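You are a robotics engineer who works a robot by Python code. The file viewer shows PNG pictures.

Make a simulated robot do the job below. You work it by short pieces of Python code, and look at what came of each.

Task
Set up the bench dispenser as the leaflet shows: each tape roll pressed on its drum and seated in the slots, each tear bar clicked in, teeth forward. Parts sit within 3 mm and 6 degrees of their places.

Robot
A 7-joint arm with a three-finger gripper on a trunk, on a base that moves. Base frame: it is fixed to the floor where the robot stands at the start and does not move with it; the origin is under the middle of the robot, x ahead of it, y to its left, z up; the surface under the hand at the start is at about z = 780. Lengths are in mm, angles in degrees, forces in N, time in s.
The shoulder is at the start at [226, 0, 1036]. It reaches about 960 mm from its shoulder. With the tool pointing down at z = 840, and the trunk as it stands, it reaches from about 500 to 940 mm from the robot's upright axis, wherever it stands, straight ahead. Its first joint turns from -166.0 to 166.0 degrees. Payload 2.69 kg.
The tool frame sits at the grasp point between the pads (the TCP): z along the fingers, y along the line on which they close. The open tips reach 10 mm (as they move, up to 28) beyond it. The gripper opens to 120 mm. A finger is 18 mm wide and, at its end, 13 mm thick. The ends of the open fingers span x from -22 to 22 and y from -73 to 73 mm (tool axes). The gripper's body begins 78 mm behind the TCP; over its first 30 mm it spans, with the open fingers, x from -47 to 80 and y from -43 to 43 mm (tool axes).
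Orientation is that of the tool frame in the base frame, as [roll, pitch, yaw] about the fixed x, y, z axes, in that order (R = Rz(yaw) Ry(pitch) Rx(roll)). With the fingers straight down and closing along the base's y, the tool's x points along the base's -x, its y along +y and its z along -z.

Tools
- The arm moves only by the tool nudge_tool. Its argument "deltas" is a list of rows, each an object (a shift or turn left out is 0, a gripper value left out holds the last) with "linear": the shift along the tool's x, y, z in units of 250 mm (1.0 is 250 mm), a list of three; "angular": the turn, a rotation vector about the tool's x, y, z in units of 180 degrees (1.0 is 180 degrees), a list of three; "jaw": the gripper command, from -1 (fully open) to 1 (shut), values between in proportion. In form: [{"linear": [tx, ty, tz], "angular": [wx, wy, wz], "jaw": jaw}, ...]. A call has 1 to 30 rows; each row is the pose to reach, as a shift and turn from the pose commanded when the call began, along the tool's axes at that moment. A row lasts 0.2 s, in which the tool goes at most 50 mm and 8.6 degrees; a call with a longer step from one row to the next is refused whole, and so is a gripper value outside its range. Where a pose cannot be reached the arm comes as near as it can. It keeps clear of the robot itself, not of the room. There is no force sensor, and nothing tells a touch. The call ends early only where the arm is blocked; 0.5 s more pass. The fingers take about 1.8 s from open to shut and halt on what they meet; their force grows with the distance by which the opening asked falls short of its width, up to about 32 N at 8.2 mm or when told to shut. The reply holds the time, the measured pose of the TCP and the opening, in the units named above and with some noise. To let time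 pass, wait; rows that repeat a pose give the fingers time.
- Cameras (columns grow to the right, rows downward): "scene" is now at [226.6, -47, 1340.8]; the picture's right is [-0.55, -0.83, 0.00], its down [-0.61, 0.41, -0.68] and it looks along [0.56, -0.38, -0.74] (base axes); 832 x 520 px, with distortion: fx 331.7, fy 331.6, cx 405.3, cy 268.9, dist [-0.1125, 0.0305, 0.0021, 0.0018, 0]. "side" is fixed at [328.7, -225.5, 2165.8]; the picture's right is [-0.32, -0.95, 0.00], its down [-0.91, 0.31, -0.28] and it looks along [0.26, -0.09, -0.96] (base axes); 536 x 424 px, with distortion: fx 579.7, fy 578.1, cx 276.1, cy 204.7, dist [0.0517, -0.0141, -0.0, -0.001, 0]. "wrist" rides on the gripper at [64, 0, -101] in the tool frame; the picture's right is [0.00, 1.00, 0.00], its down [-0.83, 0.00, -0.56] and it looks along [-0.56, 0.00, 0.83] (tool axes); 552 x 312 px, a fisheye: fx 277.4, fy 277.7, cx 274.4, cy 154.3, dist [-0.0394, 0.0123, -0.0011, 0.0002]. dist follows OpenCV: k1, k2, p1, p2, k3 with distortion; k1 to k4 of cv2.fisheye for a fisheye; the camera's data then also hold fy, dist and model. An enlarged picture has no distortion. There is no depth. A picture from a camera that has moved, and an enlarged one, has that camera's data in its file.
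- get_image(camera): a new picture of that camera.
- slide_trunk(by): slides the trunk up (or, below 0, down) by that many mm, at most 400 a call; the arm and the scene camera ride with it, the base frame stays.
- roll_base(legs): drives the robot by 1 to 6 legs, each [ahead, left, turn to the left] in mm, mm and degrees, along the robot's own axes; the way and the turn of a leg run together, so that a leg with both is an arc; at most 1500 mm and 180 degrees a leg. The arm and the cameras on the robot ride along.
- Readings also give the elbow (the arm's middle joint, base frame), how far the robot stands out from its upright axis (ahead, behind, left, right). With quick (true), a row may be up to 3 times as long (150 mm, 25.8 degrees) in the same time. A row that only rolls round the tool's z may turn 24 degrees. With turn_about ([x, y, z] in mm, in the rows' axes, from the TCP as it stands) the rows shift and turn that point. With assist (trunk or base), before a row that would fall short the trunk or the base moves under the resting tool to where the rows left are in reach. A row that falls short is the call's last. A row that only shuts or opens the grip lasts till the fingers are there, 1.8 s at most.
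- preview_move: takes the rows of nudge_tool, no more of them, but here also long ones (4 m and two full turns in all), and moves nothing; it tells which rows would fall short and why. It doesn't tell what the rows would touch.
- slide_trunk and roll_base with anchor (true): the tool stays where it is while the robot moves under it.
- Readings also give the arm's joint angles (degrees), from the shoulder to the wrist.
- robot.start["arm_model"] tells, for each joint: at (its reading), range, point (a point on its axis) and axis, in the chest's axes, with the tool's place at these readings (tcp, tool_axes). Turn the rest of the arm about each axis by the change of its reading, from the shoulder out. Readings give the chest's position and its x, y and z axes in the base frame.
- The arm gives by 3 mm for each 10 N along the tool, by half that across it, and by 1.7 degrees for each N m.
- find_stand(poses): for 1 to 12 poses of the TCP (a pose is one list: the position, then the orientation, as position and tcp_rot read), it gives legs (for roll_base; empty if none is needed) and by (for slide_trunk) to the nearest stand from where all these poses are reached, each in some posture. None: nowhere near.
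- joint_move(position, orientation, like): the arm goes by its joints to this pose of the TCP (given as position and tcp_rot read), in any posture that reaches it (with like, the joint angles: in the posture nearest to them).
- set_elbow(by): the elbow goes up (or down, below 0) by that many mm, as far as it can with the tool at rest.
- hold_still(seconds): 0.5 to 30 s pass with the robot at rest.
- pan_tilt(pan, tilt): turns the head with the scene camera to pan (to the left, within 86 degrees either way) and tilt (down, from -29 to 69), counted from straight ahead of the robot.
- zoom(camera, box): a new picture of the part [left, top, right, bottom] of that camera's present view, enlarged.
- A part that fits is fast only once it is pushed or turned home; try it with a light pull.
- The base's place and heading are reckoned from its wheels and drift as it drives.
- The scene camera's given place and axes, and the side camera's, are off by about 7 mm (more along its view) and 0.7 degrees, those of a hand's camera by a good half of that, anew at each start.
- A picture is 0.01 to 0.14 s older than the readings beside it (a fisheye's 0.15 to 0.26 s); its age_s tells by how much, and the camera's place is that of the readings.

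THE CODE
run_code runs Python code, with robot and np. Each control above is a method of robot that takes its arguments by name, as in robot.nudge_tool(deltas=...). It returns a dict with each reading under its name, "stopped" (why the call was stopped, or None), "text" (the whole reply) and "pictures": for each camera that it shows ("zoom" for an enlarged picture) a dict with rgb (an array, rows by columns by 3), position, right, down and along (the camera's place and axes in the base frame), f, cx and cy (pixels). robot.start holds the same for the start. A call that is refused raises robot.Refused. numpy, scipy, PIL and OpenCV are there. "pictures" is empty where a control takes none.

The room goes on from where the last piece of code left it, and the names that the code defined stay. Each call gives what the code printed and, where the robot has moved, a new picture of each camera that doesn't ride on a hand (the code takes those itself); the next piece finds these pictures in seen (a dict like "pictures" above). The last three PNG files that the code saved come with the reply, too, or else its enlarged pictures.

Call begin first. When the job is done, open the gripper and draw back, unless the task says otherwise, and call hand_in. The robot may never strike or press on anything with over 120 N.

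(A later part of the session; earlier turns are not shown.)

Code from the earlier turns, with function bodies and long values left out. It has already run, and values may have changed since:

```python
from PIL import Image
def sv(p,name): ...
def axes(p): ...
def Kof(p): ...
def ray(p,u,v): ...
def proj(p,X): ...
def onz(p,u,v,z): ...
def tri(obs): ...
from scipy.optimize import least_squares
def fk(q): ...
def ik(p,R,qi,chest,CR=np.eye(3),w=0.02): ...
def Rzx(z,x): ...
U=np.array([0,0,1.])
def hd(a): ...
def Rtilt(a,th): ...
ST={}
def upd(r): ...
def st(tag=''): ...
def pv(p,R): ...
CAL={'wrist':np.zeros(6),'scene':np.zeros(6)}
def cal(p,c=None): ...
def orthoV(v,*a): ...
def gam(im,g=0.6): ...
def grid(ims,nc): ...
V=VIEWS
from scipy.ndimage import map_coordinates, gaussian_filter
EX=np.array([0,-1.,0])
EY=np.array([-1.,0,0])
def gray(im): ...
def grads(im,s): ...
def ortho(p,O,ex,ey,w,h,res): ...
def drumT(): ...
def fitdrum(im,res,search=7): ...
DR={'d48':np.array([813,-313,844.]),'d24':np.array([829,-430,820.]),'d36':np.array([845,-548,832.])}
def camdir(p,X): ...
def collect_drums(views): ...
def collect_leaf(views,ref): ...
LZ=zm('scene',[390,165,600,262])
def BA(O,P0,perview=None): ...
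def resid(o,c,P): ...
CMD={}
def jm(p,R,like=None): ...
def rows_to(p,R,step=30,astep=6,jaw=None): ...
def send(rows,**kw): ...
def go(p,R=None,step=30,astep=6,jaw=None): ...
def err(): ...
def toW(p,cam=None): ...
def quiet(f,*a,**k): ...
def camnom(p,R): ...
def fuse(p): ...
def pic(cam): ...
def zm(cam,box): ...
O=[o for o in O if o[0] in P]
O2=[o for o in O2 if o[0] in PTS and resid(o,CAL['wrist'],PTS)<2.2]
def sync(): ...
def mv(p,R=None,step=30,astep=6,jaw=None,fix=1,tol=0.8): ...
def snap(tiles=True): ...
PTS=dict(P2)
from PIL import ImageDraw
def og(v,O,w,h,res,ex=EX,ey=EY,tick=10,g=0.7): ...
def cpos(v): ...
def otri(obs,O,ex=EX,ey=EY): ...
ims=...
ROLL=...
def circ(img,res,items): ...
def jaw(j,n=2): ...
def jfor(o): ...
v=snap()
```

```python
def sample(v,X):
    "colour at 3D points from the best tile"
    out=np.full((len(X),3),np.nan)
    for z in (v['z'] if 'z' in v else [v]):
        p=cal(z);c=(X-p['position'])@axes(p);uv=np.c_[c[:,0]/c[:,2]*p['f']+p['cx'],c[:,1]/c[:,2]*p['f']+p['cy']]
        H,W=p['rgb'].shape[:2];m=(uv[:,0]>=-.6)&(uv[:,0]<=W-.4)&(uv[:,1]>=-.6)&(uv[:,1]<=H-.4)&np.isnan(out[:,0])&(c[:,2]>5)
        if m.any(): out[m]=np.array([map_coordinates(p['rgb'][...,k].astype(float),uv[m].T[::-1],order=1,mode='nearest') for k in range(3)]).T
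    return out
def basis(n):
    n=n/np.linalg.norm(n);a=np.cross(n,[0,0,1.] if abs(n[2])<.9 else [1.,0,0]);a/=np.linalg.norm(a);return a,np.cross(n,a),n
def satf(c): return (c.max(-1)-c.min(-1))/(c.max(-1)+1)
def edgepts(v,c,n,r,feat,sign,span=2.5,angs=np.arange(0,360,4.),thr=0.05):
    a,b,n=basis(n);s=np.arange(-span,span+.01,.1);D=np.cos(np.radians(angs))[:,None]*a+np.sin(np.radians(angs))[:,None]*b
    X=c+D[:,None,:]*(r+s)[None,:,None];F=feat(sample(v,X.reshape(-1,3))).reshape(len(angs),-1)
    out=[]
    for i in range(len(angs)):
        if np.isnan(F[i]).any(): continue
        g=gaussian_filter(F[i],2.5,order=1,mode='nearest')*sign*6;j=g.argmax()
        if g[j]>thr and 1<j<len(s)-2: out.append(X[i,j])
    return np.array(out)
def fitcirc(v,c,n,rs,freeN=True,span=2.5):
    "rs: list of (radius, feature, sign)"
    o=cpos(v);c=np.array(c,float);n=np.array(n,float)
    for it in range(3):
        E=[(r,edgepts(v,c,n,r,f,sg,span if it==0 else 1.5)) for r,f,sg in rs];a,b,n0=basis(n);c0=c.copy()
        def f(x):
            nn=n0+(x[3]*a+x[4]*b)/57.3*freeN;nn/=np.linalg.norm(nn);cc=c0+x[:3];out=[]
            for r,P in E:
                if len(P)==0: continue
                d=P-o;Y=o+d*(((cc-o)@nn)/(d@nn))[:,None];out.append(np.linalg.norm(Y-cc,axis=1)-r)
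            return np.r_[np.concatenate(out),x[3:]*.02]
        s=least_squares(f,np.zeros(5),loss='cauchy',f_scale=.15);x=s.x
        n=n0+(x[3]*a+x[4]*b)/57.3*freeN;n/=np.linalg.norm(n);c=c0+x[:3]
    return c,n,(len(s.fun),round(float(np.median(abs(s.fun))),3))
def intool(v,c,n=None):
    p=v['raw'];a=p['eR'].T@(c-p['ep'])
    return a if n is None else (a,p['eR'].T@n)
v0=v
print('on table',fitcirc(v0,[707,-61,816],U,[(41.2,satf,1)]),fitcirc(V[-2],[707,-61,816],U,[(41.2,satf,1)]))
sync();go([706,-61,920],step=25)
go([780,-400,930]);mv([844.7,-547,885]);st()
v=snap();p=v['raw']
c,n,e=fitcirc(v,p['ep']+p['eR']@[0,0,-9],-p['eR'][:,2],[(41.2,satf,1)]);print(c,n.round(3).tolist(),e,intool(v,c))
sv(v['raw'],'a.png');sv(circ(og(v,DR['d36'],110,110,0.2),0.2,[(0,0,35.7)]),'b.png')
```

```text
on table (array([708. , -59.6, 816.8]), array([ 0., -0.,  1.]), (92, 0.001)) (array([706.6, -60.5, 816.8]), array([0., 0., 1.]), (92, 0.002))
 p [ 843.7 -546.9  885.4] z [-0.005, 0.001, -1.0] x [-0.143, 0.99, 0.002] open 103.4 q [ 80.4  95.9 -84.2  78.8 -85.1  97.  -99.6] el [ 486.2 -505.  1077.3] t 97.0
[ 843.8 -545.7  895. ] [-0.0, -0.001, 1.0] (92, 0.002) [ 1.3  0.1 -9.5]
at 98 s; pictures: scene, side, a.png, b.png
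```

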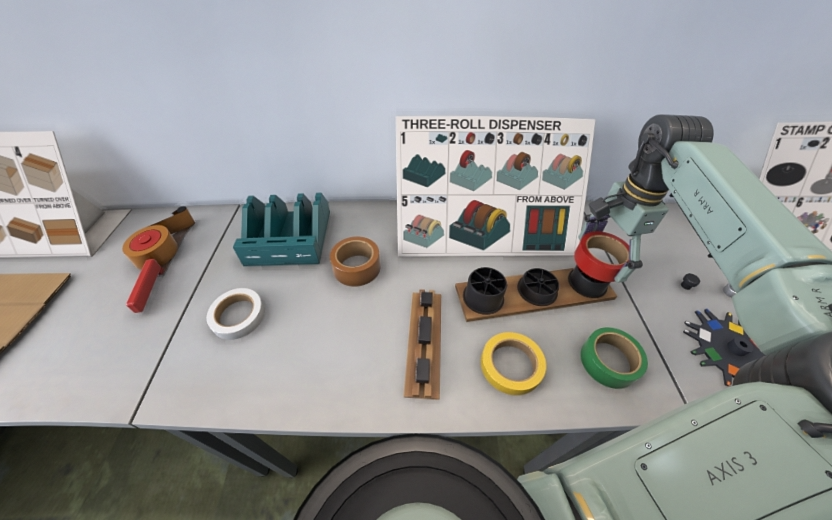

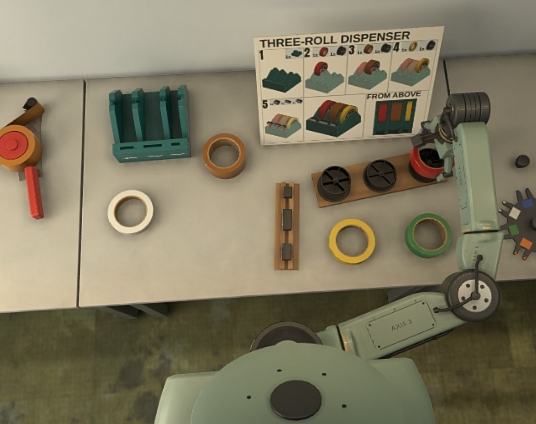

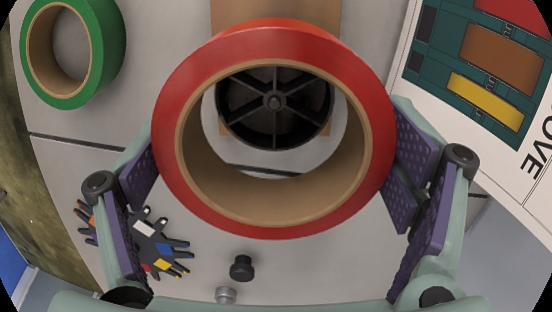

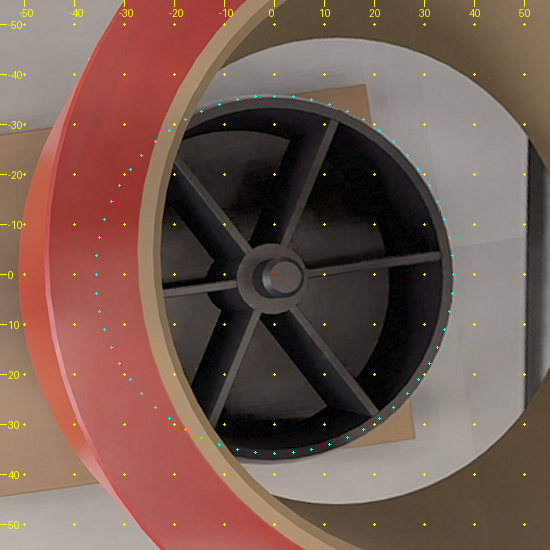

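```python
def rel(d,step=5,**k):
    return go(CMD['p']+np.array(d,float),step=step,**k)
def roll_vs_drum(k,top=-9.5):
    v=snap();p=v['raw']
    c,n,e=fitcirc(v,p['ep']+p['eR']@[0,0,top],-p['eR'][:,2],[(41.2,satf,1)])
    im,m=orthoV(v,DR[k],EX,EY,90,90,0.2);x,s=fitdrum(im,0.2,4);d=DR[k]+x[0]*EX+x[1]*EY
    print('roll',c,n.round(3).tolist(),'in tool',intool(v,c),'drum',d,x[2].round(2),round(s,2),'diff',(d-c).round(2).tolist(),'tcp',p['ep'],'cmd',CMD['p'])
    return v,c,d
rel([0,-0.7,-22],step=11)
v,c,d=roll_vs_drum('d36')
sv(v['raw'],'a.png');sv(zm('scene',[545,215,665,315]),'b.png')
```

```text
roll [ 845.9 -548.6  872.2] [0.001, -0.001, 1.0] in tool [ 1.3  0.1 -9.6] drum [ 844.1 -547.7  832.1] 0.36 0.71 diff [-1.74, 0.86, -40.08] tcp [ 846.  -549.9  862.6] cmd [ 844.7 -547.7  863. ]
at 99 s; pictures: scene, side, a.png, b.png
```

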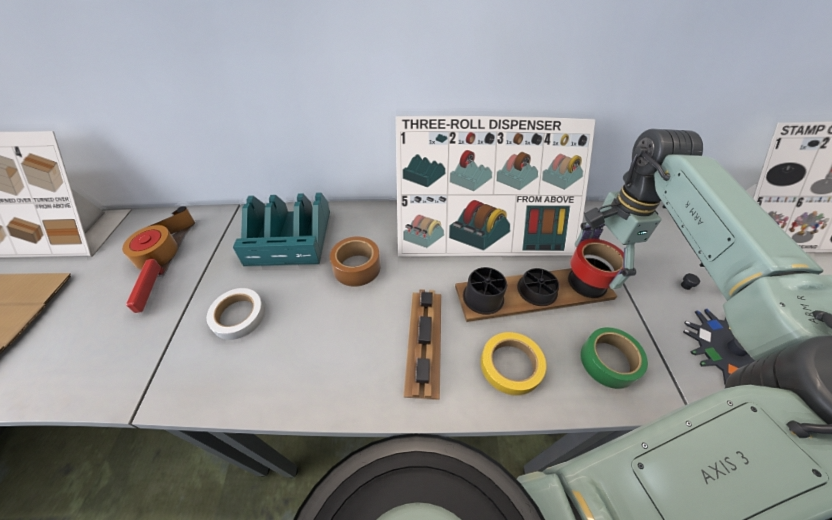

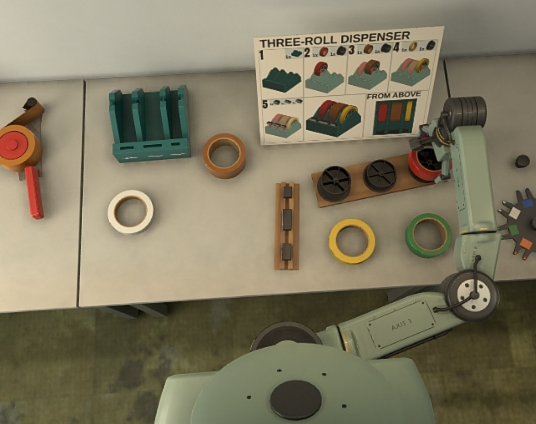

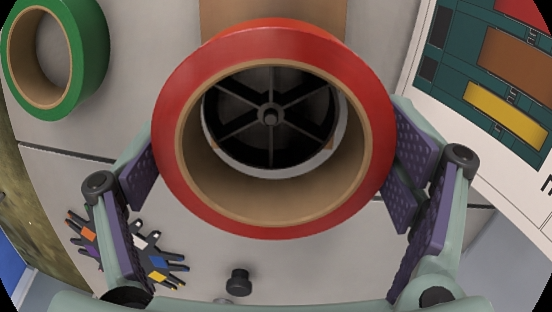

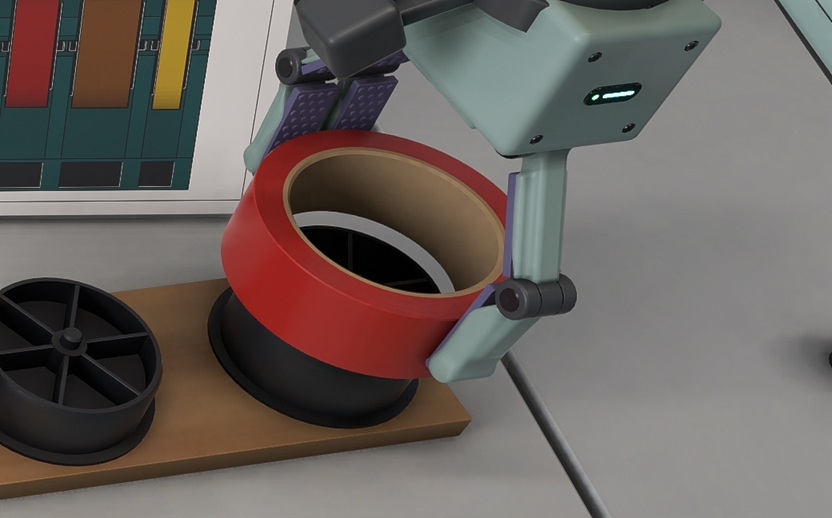

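```python
rel([-1.7,0.9,-2]);v,c,d=roll_vs_drum('d36')
for i in range(3):
    e=d-c;rel([e[0]*.8,e[1]*.8,-5]);v,c,d=roll_vs_drum('d36')
sv(v['raw'],'a.png');sv(zm('scene',[545,215,665,315]),'b.png')
```

```text
roll [ 842.8 -546.1  870.5] [0.001, -0.001, 1.0] in tool [ 1.3  0.1 -9.5] drum [ 843.6 -547.1  832.1] 0.51 0.78 diff [0.72, -1.05, -38.47] tcp [ 842.9 -547.4  861. ] cmd [ 843.  -546.8  861. ]
roll [ 844.3 -546.6  866.5] [0.001, -0.002, 1.0] in tool [ 1.3  0.1 -9.5] drum [ 844.4 -546.2  832.1] 0.58 0.78 diff [0.1, 0.33, -34.38] tcp [ 844.4 -547.8  856.9] cmd [ 843.6 -547.6  856. ]
roll [ 844.9 -547.4  860.9] [0.002, -0.001, 1.0] in tool [ 1.3  0.1 -9.5] drum [ 844.9 -546.9  832.1] 0.47 0.79 diff [-0.04, 0.53, -28.79] tcp [ 845.  -548.7  851.3] cmd [ 843.7 -547.4  851. ]
roll [ 844.1 -547.1  855.3] [0.001, -0.001, 1.0] in tool [ 1.3  0.1 -9.5] drum [ 844.1 -547.5  832.1] 0.57 0.85 diff [-0.08, -0.35, -23.21] tcp [ 844.2 -548.4  845.7] cmd [ 843.6 -546.9  846. ]
at 104 s; pictures: scene, side, a.png, b.png
```

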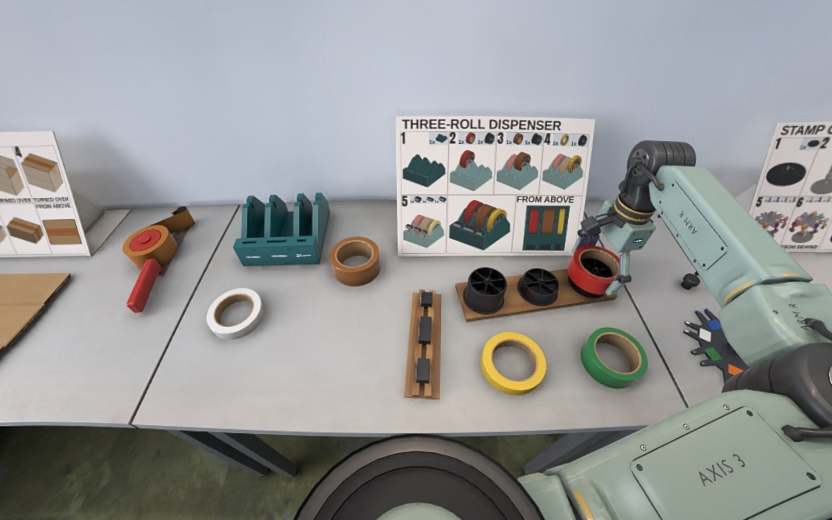

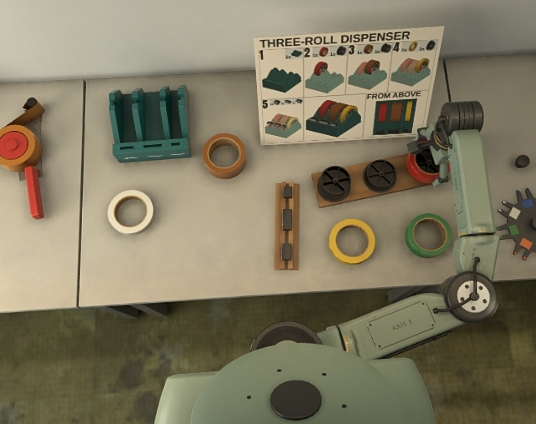

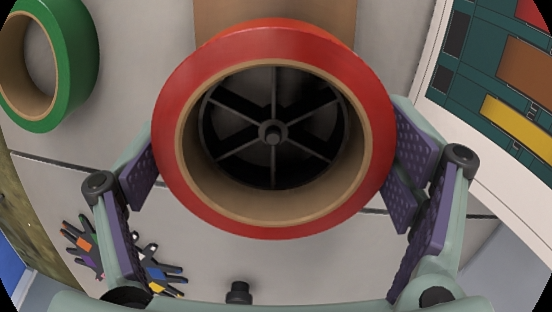

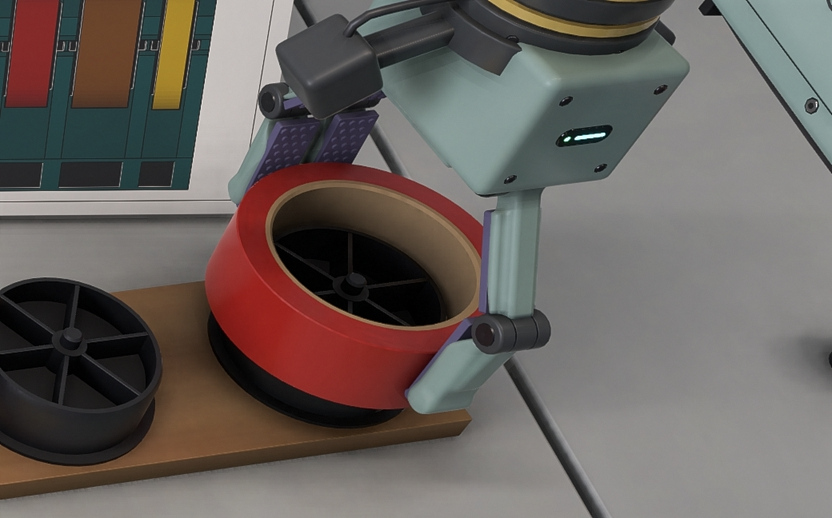

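```python
for i in range(7):
    rel([0,0,-4],step=2);v,c,d=roll_vs_drum('d36')
    if v['raw']['ep'][2]-CMD['p'][2]>9: break
sv(v['raw'],'a.png');sv(zm('scene',[545,225,665,325]),'b.png')
```

```text
roll [ 845.3 -546.7  852.2] [0.002, -0.002, 1.0] in tool [ 1.3  0.1 -9.5] drum [ 845.1 -547.2  832.1] 0.76 0.87 diff [-0.2, -0.49, -20.15] tcp [ 845.3 -547.9  842.7] cmd [ 843.6 -546.9  842. ]
roll [ 844.6 -546.7  847.3] [0.001, -0.001, 1.0] in tool [ 1.3  0.1 -9.5] drum [ 844.1 -546.5  832.1] 0.51 0.85 diff [-0.42, 0.18, -15.22] tcp [ 844.6 -548.   837.7] cmd [ 843.6 -546.9  838. ]
roll [ 844.  -546.7  844.2] [0.002, -0.001, 1.0] in tool [ 1.3  0.1 -9.5] drum [ 843.9 -546.3  832.1] 0.68 0.82 diff [-0.1, 0.38, -12.16] tcp [ 844.1 -548.   834.7] cmd [ 843.6 -546.9  834. ]
roll [ 844.5 -547.2  840.9] [0.002, -0.001, 1.0] in tool [ 1.3  0.1 -9.5] drum [ 844.5 -547.9  832.1] 0.7 0.81 diff [-0.07, -0.66, -8.85] tcp [ 844.6 -548.5  831.4] cmd [ 843.6 -546.9  830. ]
roll [ 845.  -547.5  836.5] [0.002, -0.001, 1.0] in tool [ 1.3  0.1 -9.5] drum [ 844.8 -547.8  832.1] 0.58 0.83 diff [-0.21, -0.32, -4.42] tcp [ 845.  -548.7  827. ] cmd [ 843.6 -546.9  826. ]
roll [ 844.  -546.8  832.1] [0.001, -0.002, 1.0] in tool [ 1.3  0.1 -9.5] drum [ 843.7 -547.   832.1] 0.5 0.85 diff [-0.3, -0.24, -0.05] tcp [ 844.  -548.1  822.6] cmd [ 843.6 -546.9  822. ]
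roll [ 844.4 -547.1  831.7] [0.002, -0.001, 1.0] in tool [ 1.3  0.1 -9.6] drum [ 844.5 -548.   832.1] 0.88 0.84 diff [0.13, -0.87, 0.4] tcp [ 844.5 -548.4  822.1] cmd [ 843.6 -546.9  818. ]
at 113 s; pictures: scene, side, a.png, b.png
```

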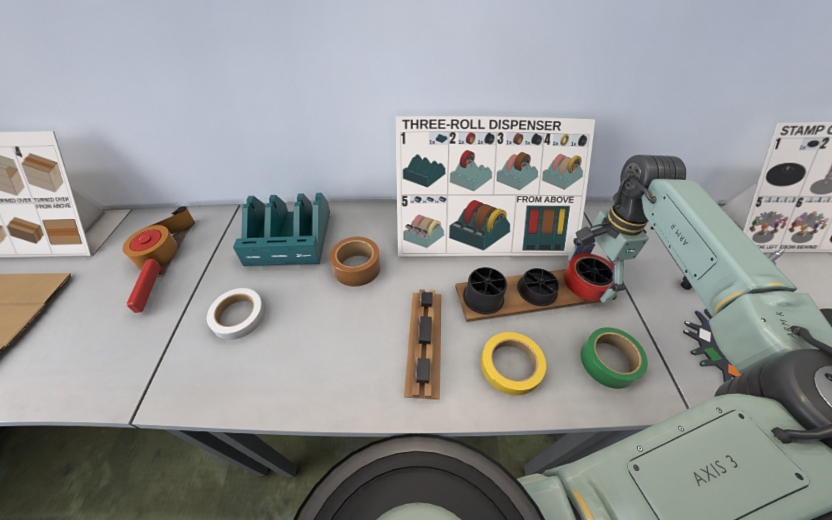

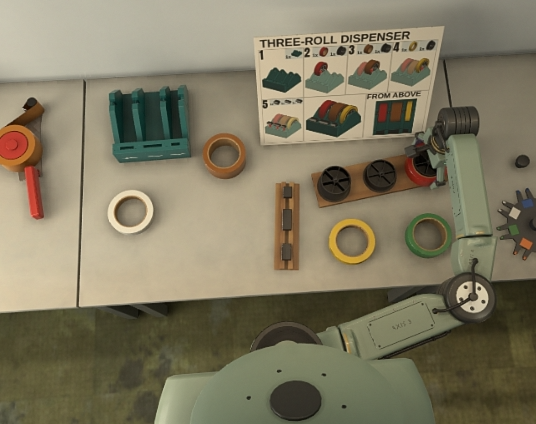

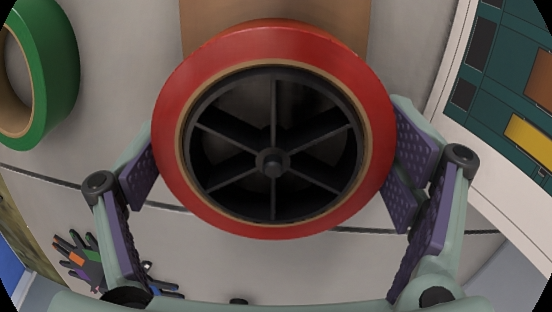

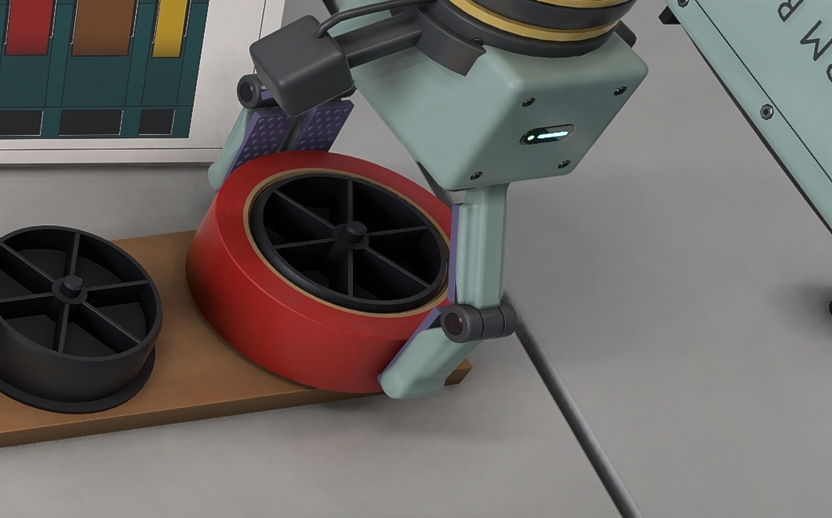

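```python
for i in range(3):
    rel([0,0,-3],step=1.5);v,c,d=roll_vs_drum('d36')
sv(v['raw'],'a.png');sv(zm('scene',[545,225,665,325]),'b.png')
```

```text
off by [ 0.7 -1.3  7.4] time_s: 113.3
position: [673.7, -748.1, 822.4]
tcp_rot: [-179.7, -0.1, 83.2]
opening: 103.4
joint angles: [80.9, 91.2, -88.3, 80.2, -88.9, 92.1, -99.2]
elbow: [340.0, -617.7, 1042.6]
joints allow a turn about the tool's z of: [270.0, -70.0]
trunk travel left (down, up): [-613.0, 0.0]
robot x, y, heading: [125.3, -198.2, -15.5]
stands out: [751.0, 306.0, 306.0, 438.0]
chest position: [247.4, -226.7, 1035.8]
chest axes: [[0.9639, -0.2664, 0.0008], [0.2664, 0.9639, -0.0005], [-0.0007, 0.0007, 1.0]]
head pan, tilt: [0.1, 48.0]
roll [ 844.4 -547.1  831.6] [0.001, -0.0, 1.0] in tool [ 1.3  0.1 -9.5] drum [ 844.5 -547.9  832.1] 0.86 0.84 diff [0.13, -0.84, 0.45] tcp [ 844.5 -548.4  822.1] cmd [ 843.6 -546.9  815. ]
off by [ 0.7 -1.3 10.4] time_s: 114.3
position: [673.7, -748.1, 822.4]
tcp_rot: [-179.7, 0.0, 83.2]
opening: 103.4
joint angles: [80.9, 91.2, -88.4, 80.1, -89.0, 92.1, -99.2]
elbow: [340.0, -617.7, 1042.6]
joints allow a turn about the tool's z of: [270.0, -70.0]
trunk travel left (down, up): [-613.0, 0.0]
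robot x, y, heading: [125.3, -198.2, -15.5]
stands out: [751.0, 306.0, 306.0, 438.0]
chest position: [247.2, -226.5, 1035.8]
chest axes: [[0.9639, -0.2664, 0.0012], [0.2664, 0.9639, -0.0007], [-0.001, 0.001, 1.0]]
head pan, tilt: [0.1, 48.0]
roll [ 844.4 -547.1  831.6] [0.001, 0.0, 1.0] in tool [ 1.3  0.1 -9.6] drum [ 844.5 -547.9  832.1] 0.87 0.84 diff [0.14, -0.86, 0.43] tcp [ 844.5 -548.4  822.1] cmd [ 843.6 -546.9  812. ]
off by [ 0.2 -1.7 11. ] time_s: 115.4
position: [673.1, -748.4, 820.0]
tcp_rot: [179.6, 0.0, 83.0]
opening: 103.4
joint angles: [81.3, 90.9, -88.3, 80.5, -89.1, 91.5, -99.2]
elbow: [336.6, -617.5, 1040.4]
joints allow a turn about the tool's z of: [270.0, -70.0]
trunk travel left (down, up): [-613.0, 0.0]
robot x, y, heading: [125.3, -198.2, -15.5]
stands out: [750.0, 306.0, 306.0, 438.0]
chest position: [246.6, -227.3, 1035.5]
chest axes: [[0.9639, -0.2662, 0.0016], [0.2662, 0.9639, -0.001], [-0.0012, 0.0014, 1.0]]
head pan, tilt: [0.1, 48.0]
roll [ 844.6 -548.2  830. ] [0.003, -0.002, 1.0] in tool [  1.4   0.3 -11.3] drum [ 844.5 -547.9  832.1] 0.22 0.85 diff [-0.02, 0.32, 2.09] tcp [ 844.5 -549.5  818.7] cmd [ 843.6 -546.9  809. ]
at 116 s; pictures: scene, side, a.png, b.png
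```

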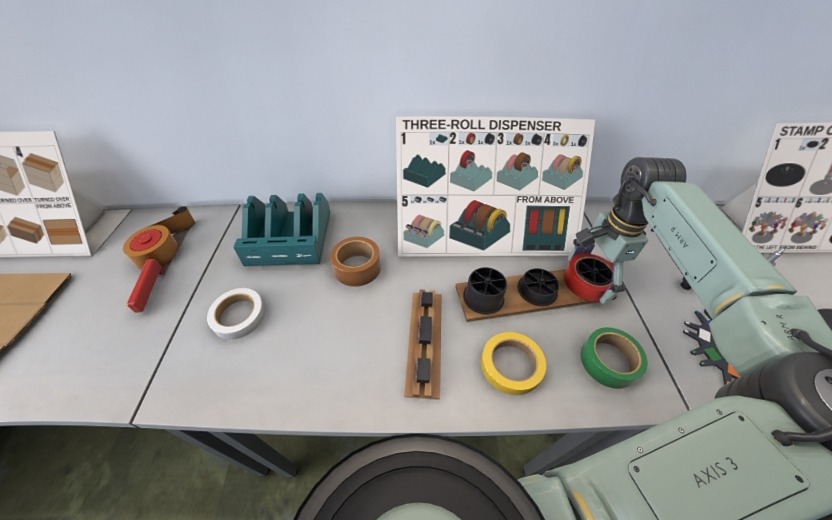

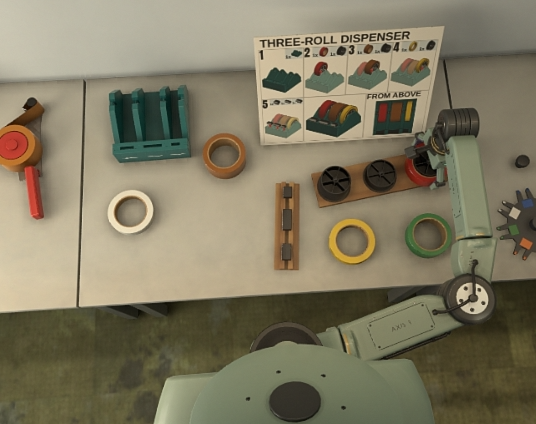

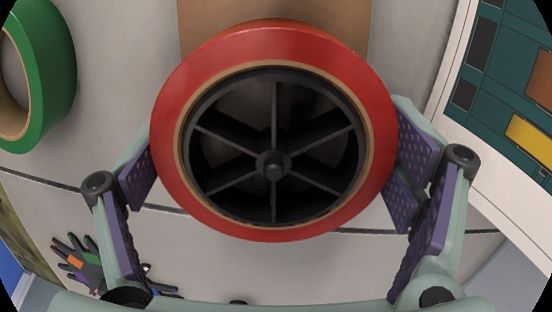

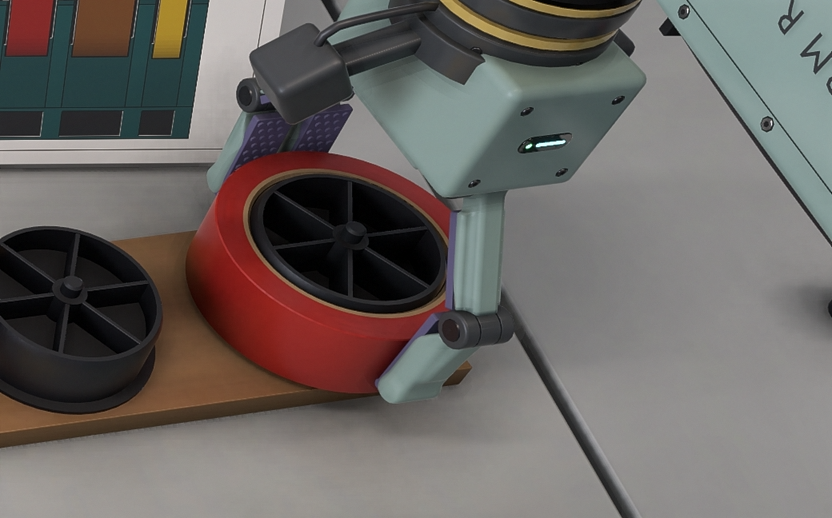

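```python
def go(p,R=None,step=30,astep=6,jaw=None):
    R=CMD['R'] if R is None else R
    while True:
        rows=rows_to(p,R,step,astep,jaw);r=send(rows[:30])
        if len(rows)<=30:break
    e=np.linalg.norm(ST['p']-p)
    if e>5: print('off by',ST['p']-p)
    if 'short' in r['text']: print(r['text'])
    return r
rel([0,0,10],step=3);v,c,d=roll_vs_drum('d36',-11)
for i in range(2):
    rel([0,0,2],step=1);v,c,d=roll_vs_drum('d36',-11)
sv(v['raw'],'a.png');sv(zm('scene',[545,225,665,325]),'b.png')
```

```text
roll [ 843.3 -546.9  831.7] [0.009, -0.001, 1.0] in tool [  1.5   0.3 -12.2] drum [ 843.3 -547.8  832.1] 0.89 0.84 diff [0.08, -0.93, 0.35] tcp [ 843.2 -548.4  819.5] cmd [ 843.6 -546.9  819. ]
roll [ 844.4 -547.2  834.6] [0.009, -0.0, 1.0] in tool [  1.5   0.3 -12.2] drum [ 844.7 -550.2  832.1] 2.02 0.84 diff [0.33, -2.96, -2.48] tcp [ 844.3 -548.7  822.4] cmd [ 843.6 -546.9  821. ]
roll [ 843.3 -547.1  836.6] [0.009, -0.001, 1.0] in tool [  1.5   0.3 -12.2] drum [ 843.9 -551.3  832.1] -0.55 0.6 diff [0.6, -4.21, -4.53] tcp [ 843.1 -548.6  824.4] cmd [ 843.6 -546.9  823. ]
at 120 s; pictures: scene, side, a.png, b.png
```

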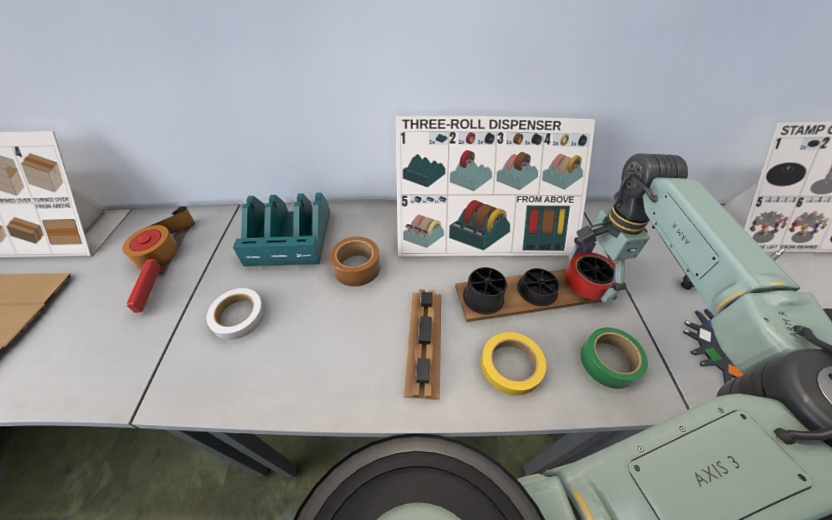

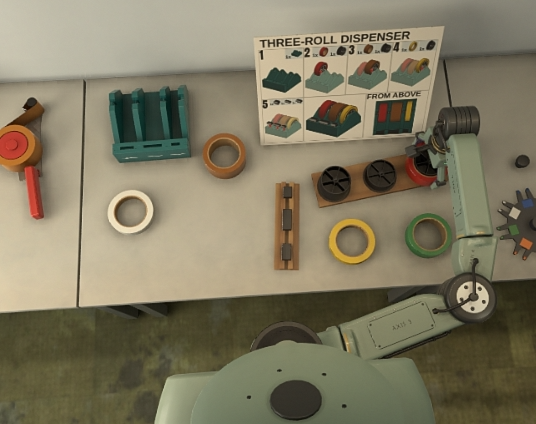

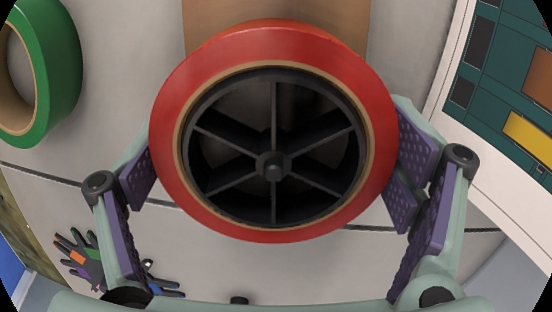

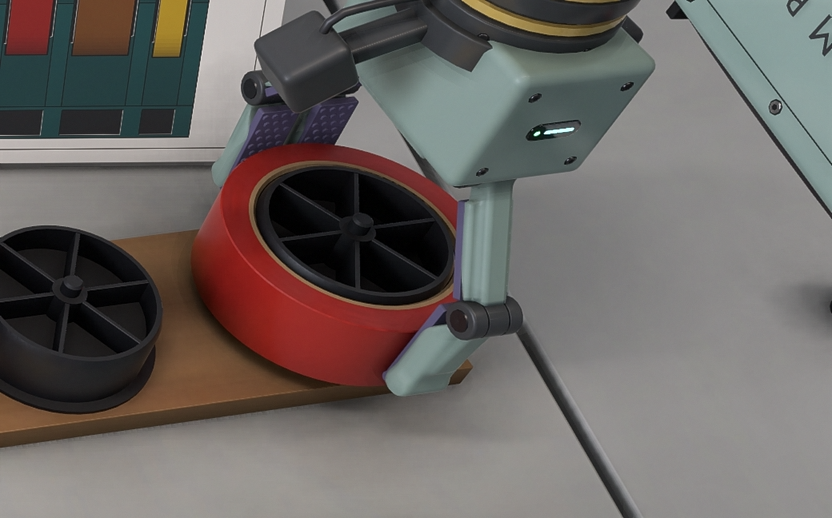

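```python
rel([0.3,0,-2.5],step=1.5);rel([0,0,-2.7],step=1.5);v,c,d=roll_vs_drum('d36',-12)
jaw(-1);st()
sync();go(CMD['p']+[0,0,80],step=15)
v=snap();print(fitcirc(v,[844.5,-547,831],U,[(41.2,satf,1)]))
im,m=orthoV(v,DR['d36']+[0,0,1.5],EX,EY,90,90,0.2);print(fitdrum(im,0.2,4))
sv(zm('scene',[545,235,645,315]),'b.png')
Rg=Rtilt(60,60)
for P_,R_ in [([844.5,-547,900],Rtilt(60,30)),([844.5,-547,900],Rg),([844.5,-547,821],Rg)]:
    q,e=ik(P_,R_,ST['q'],ST['chest'],ST['CR']);print(q,e,fk(q)[2][3]+ST['chest'])
def pv(p,R):
    print(robot.preview_move(deltas=rows_to(p,R,60,12))['text'])
pv([844.5,-547,821],Rg)
```

```text
roll [ 844.6 -546.5  831.2] [0.003, -0.0, 1.0] in tool [  1.5   0.3 -12.2] drum [ 844.7 -547.1  832.1] 0.71 0.85 diff [0.07, -0.55, 0.89] tcp [ 844.6 -548.   819. ] cmd [ 843.9 -546.9  817.8]
 p [ 844.8 -546.1  817.8] z [-0.009, 0.001, -1.0] x [-0.139, 0.99, 0.002] open 120.0 q [ 80.9  91.1 -88.7  80.5 -89.   91.9 -98.9] el [ 487.  -508.2 1043.9] t 122.6
(array([ 846.1, -547.8,  824.6]), array([0.1, 0.1, 1. ]), (84, 0.151))
(array([-2.1,  1.5,  0. , -4.2]), np.float64(0.8702673352653268))
[ 85.5  88.6 -77.1  70.  -66.7  93.6 -72.8] 0.002606757185844734 [ 460.3 -512.2 1034.8]
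[ 85.2  77.  -69.1  58.1 -51.7  96.8 -82.2] 0.0032681369682211856 [ 460.2 -505.5  967.3]
[ 84.7  71.3 -71.5  55.3 -55.7  95.1 -88.7] 0.0038387223689130535 [ 463.4 -495.8  930.9]
every row is in reach
at 125 s; pictures: scene, side, b.png
```

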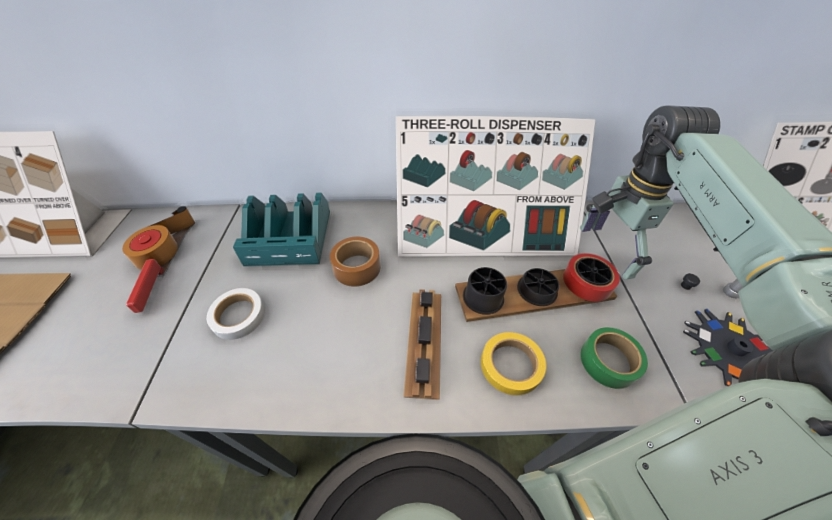

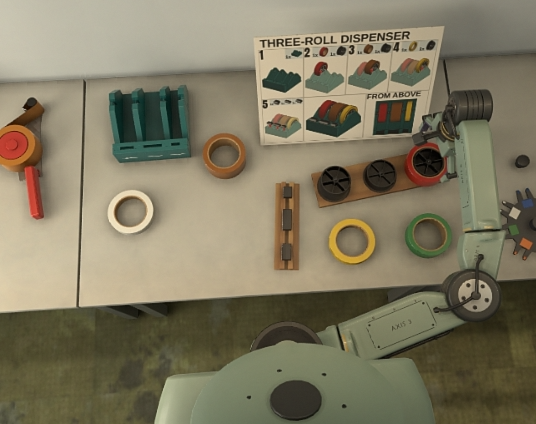

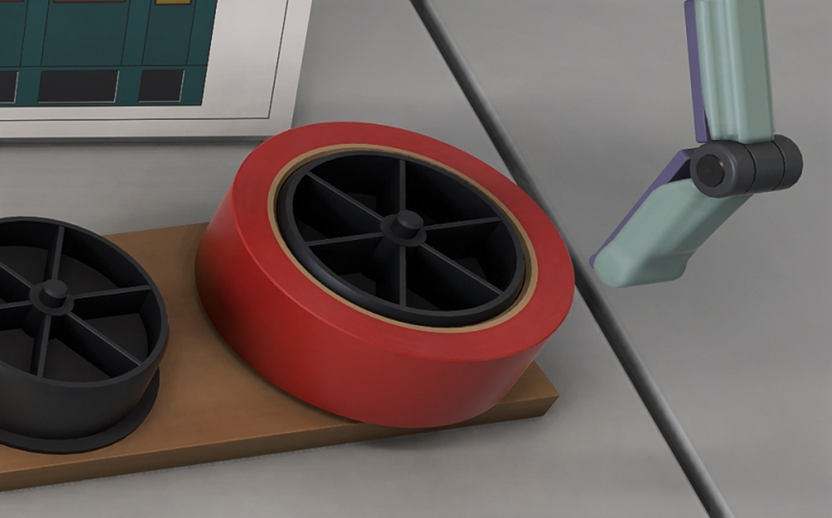

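```python
iA=len(V)-1
mv([830,-520,910],Rtilt(75,30));v=snap();st()
mv([825,-560,900],Rtilt(60,60));v=snap();st()
mv([844.5,-547,880],Rtilt(60,60));v=snap();st()
DR0=dict(DR)
O3=collect_drums(range(iA,len(V)))+collect_leaf(range(iA,len(V)),LZ)
print([(o[0],o[3],round(resid(o,CAL['wrist'],PTS),1)) for o in O3 if o[0] in PTS])
sv(grid([v['raw']['rgb'] for v in V[iA:]],2),'a.png')
```

```text
p [ 830.1 -521.4  910.6] z [0.133, 0.485, -0.864] x [0.222, 0.835, 0.503] open 120.0 q [ 83.7  89.1 -76.4  70.  -64.7 100.7 -83.6] el [ 470.  -511.8 1037.4] t 127.5
 p [ 824.4 -559.1  898.2] z [0.435, 0.75, -0.498] x [0.251, 0.431, 0.867] open 120.0 q [ 87.1  76.9 -69.   57.8 -51.6  98.4 -83.1] el [ 446.  -507.2  966.1] t 130.2
 p [ 844.4 -548.8  879.3] z [0.433, 0.748, -0.503] x [0.25, 0.437, 0.864] open 120.0 q [ 84.9  75.6 -69.7  56.9 -52.8  96.6 -84.2] el [ 460.4 -502.2  956.8] t 132.2
d48 49 [1.06, 1.45, 0.06, -4.05] 0.97
d48 50 [0.81, 1.06, 0.05, -4.08] 0.97
d24 48 [-0.43, 0.23, 0.3, -4.09] 0.81
d24 49 [0.61, 1.64, 0.19, -4.07] 0.98
d24 50 [0.35, 1.32, 0.24, -4.06] 0.98
d36 47 [-1.54, 1.44, 0.32, -4.15] 0.87
d36 48 [-0.88, 0.17, 0.39, -4.18] 0.95
d36 49 [-0.01, 1.8, 0.11, -4.17] 0.88
d36 50 [-0.05, 1.46, 0.24, -4.15] 0.85
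[('d48', 49, np.float64(1.5)), ('d48', 50, np.float64(1.1)), ('d24', 48, np.float64(0.5)), ('d24', 49, np.float64(1.6)), ('d24', 50, np.float64(1.3)), ('d36', 47, np.float64(2.0)), ('d36', 48, np.float64(0.9)), ('d36', 49, np.float64(1.7)), ('d36', 50, np.float64(1.4)), ('L2', 49, np.float64(0.9)), ('L3', 49, np.float64(2.3)), ('L3', 50, np.float64(1.9)), ('L4', 49, np.float64(1.1)), ('L4', 50, np.float64(1.5)), ('L5', 49, np.float64(0.9)), ('L5', 50, np.float64(0.6)), ('L6', 48, np.float64(1.2)), ('L6', 49, np.float64(1.0)), ('L6', 50, np.float64(0.8)), ('L7', 49, np.float64(0.7)), ('L7', 50, np.float64(0.5)), ('L8', 49, np.float64(0.6)), ('L8', 50, np.float64(0.1)), ('L9', 48, np.float64(0.5)), ('L9', 49, np.float64(1.1)), ('L9', 50, np.float64(0.7)), ('L10', 48, np.float64(0.6)), ('L10', 49, np.float64(1.1)), ('L10', 50, np.float64(0.6)), ('L11', 48, np.float64(0.4)), ('L11', 49, np.float64(1.1)), ('L11', 50, np.float64(0.8)), ('L12', 47, np.float64(1.6)), ('L12', 48, np.float64(0.3)), ('L12', 49, np.float64(1.2)), ('L12', 50, np.float64(0.9)), ('L13', 47, np.float64(1.5)), ('L13', 48, np.float64(0.2)), ('L13', 49, np.float64(1.3)), ('L13', 50, np.float64(0.9))]
at 132 s; pictures: scene, side, a.png
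```

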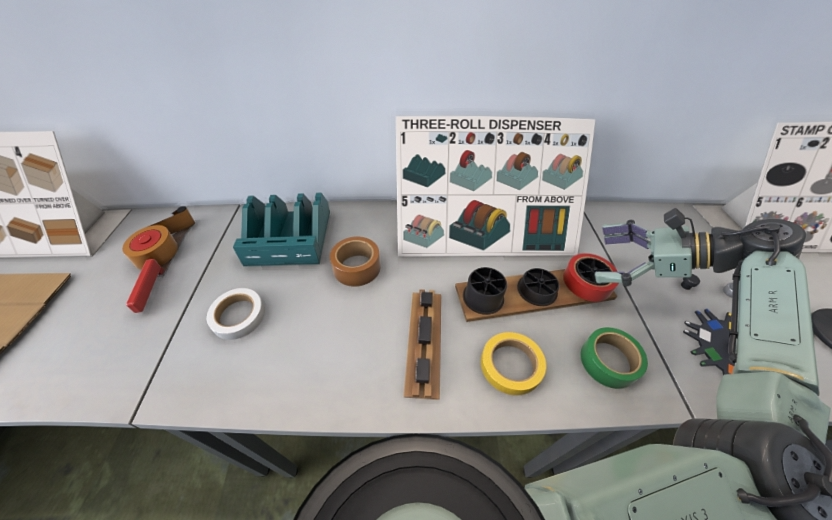

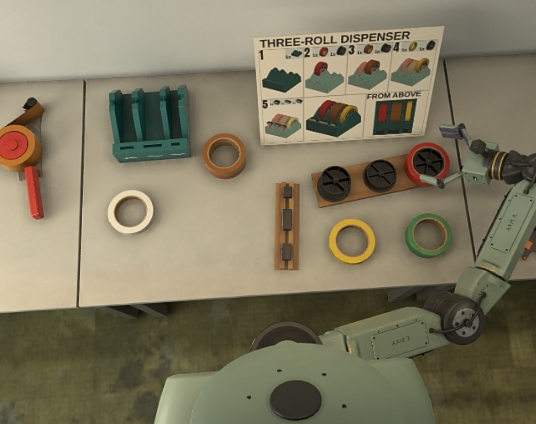

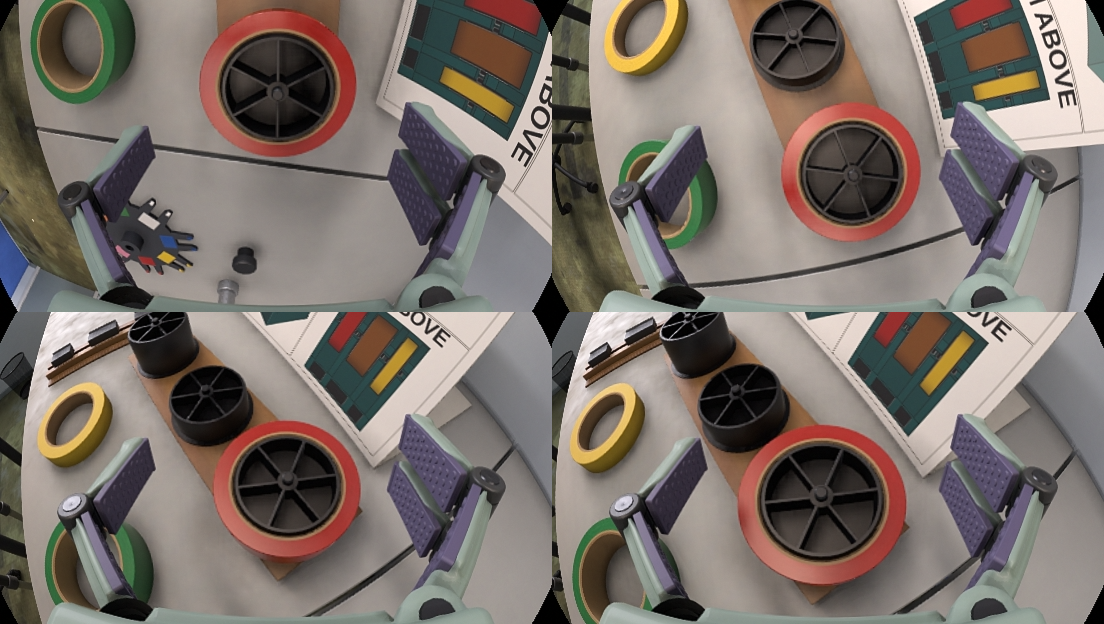

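```python
O3=[o for o in O3 if o[0] in PTS]
c2,P2=BA(O+O2+O3,PTS,(0.45,0.05)) if False else quiet(BA,O+O2+O3,PTS,(0.5,0.05))
print(c2.round(2).tolist(),{k:P2[k] for k in DR})
CAL['wrist']=c2.copy();PTS=dict(P2)
for k in DR: DR[k]=P2[k]
def drum_in(v,c,search=5):
    c=np.array(c,float)
    for i in range(2):
        im,m=orthoV(v,c,EX,EY,90,90,0.2);x,s=fitdrum(im,0.2,search if i==0 else 1.4);X=c+x[0]*EX+x[1]*EY;o=cpos(v)
        c=o+(X-o)/(1+x[2]/34)*(RD/33.9)
    return c,s
RD=33.9
for i in range(iA,len(V)): print(i,drum_in(V[i],DR['d36']))
mv([844.5,-547,850],Rg);v=snap();st();print(drum_in(v,DR['d36']))
sv(v['raw'],'a.png');sv(zm('scene',[545,215,745,335]),'b.png')
```

```text
[1.41, -1.83, 0.5, 0.03, -0.44, -0.05] {'d48': array([ 812.4, -312.5,  843.3]), 'd24': array([ 828.3, -429.7,  819.1]), 'd36': array([ 844. , -546.4,  831.7])}
47 (array([ 843.3, -545.3,  832.3]), np.float64(0.8704678198364061))
48 (array([ 844.4, -545.5,  833. ]), np.float64(0.9511400154491372))
49 (array([ 843.2, -546.4,  831.6]), np.float64(0.8804654641113623))
50 (array([ 843.6, -546.4,  832.2]), np.float64(0.855478274973931))
 p [ 843.8 -547.2  847.5] z [0.433, 0.749, -0.502] x [0.249, 0.435, 0.865] open 120.0 q [ 85.1  73.2 -70.8  56.7 -54.3  95.6 -86.4] el [ 457.4 -500.9  943.7] t 134.2
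(array([ 843.7, -546.7,  831.5]), np.float64(0.8427179587273407))
at 134 s; pictures: scene, side, a.png, b.png
```

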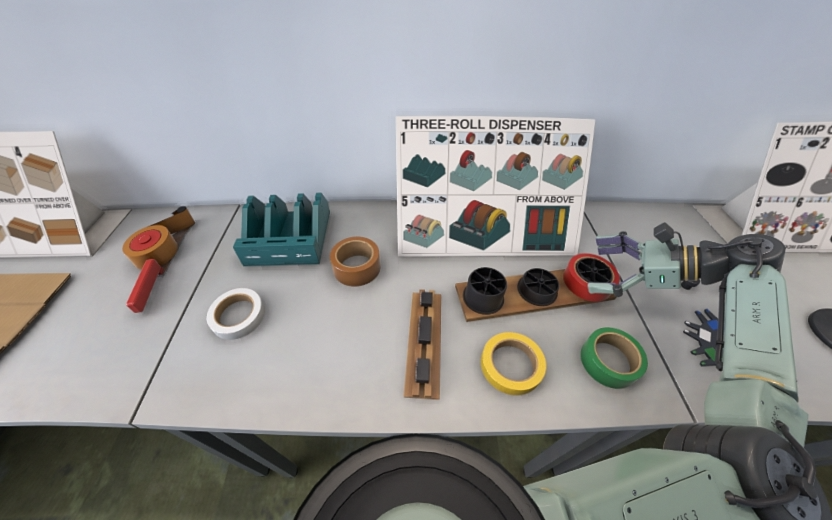

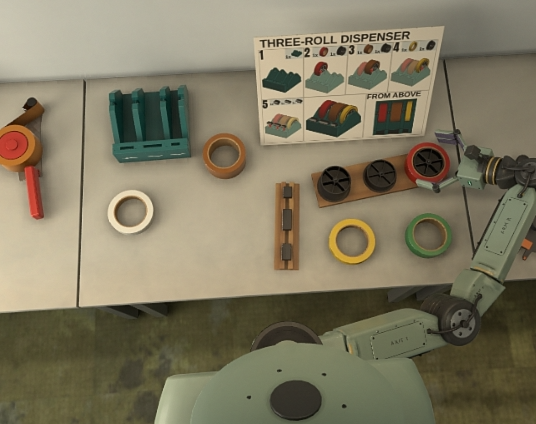

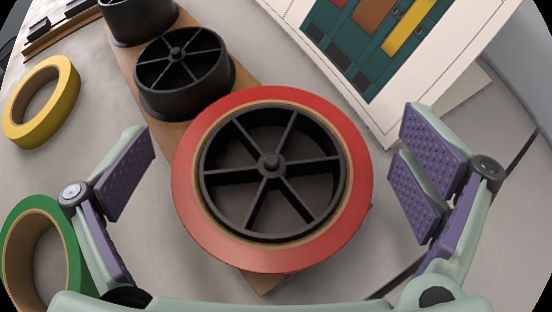

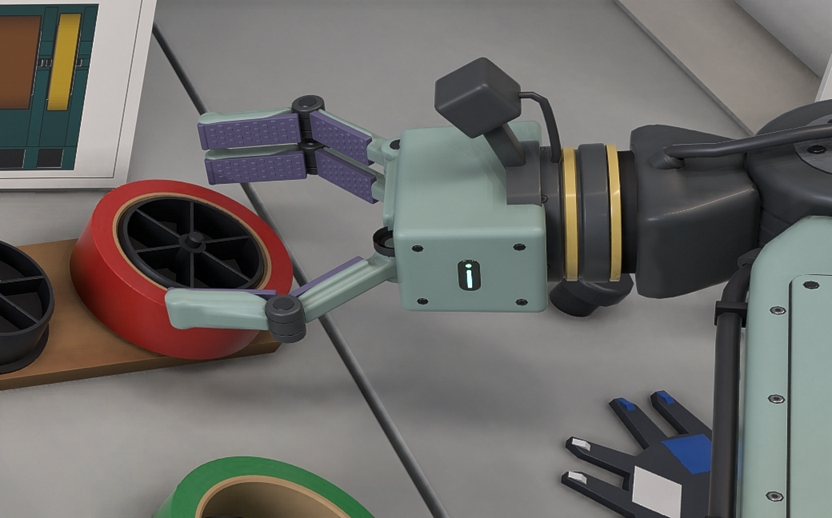

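```python
g=np.array([843.8,-546.5,820.])-2.5*hd(60)
mv(g+[0,0,10],Rg,step=10);mv(g,Rg,step=5);v=snap();st();c,s=drum_in(v,DR['d36']);print(c,intool(v,c))
sv(v['raw'],'a.png');sv(zm('scene',[545,225,705,335]),'b.png');sv(zm('wrist',[350,90,500,240]),'c.png')
```

```text
p [ 841.4 -548.   819.4] z [0.433, 0.749, -0.502] x [0.249, 0.435, 0.865] open 120.0 q [ 85.   71.1 -71.7  55.5 -55.7  95.1 -89. ] el [ 459.8 -500.2  930.6] t 137.4
[ 843.8 -546.7  832.9] [12.3  1.2 -4.9]
at 137 s; pictures: scene, side, a.png, b.png, c.png
```

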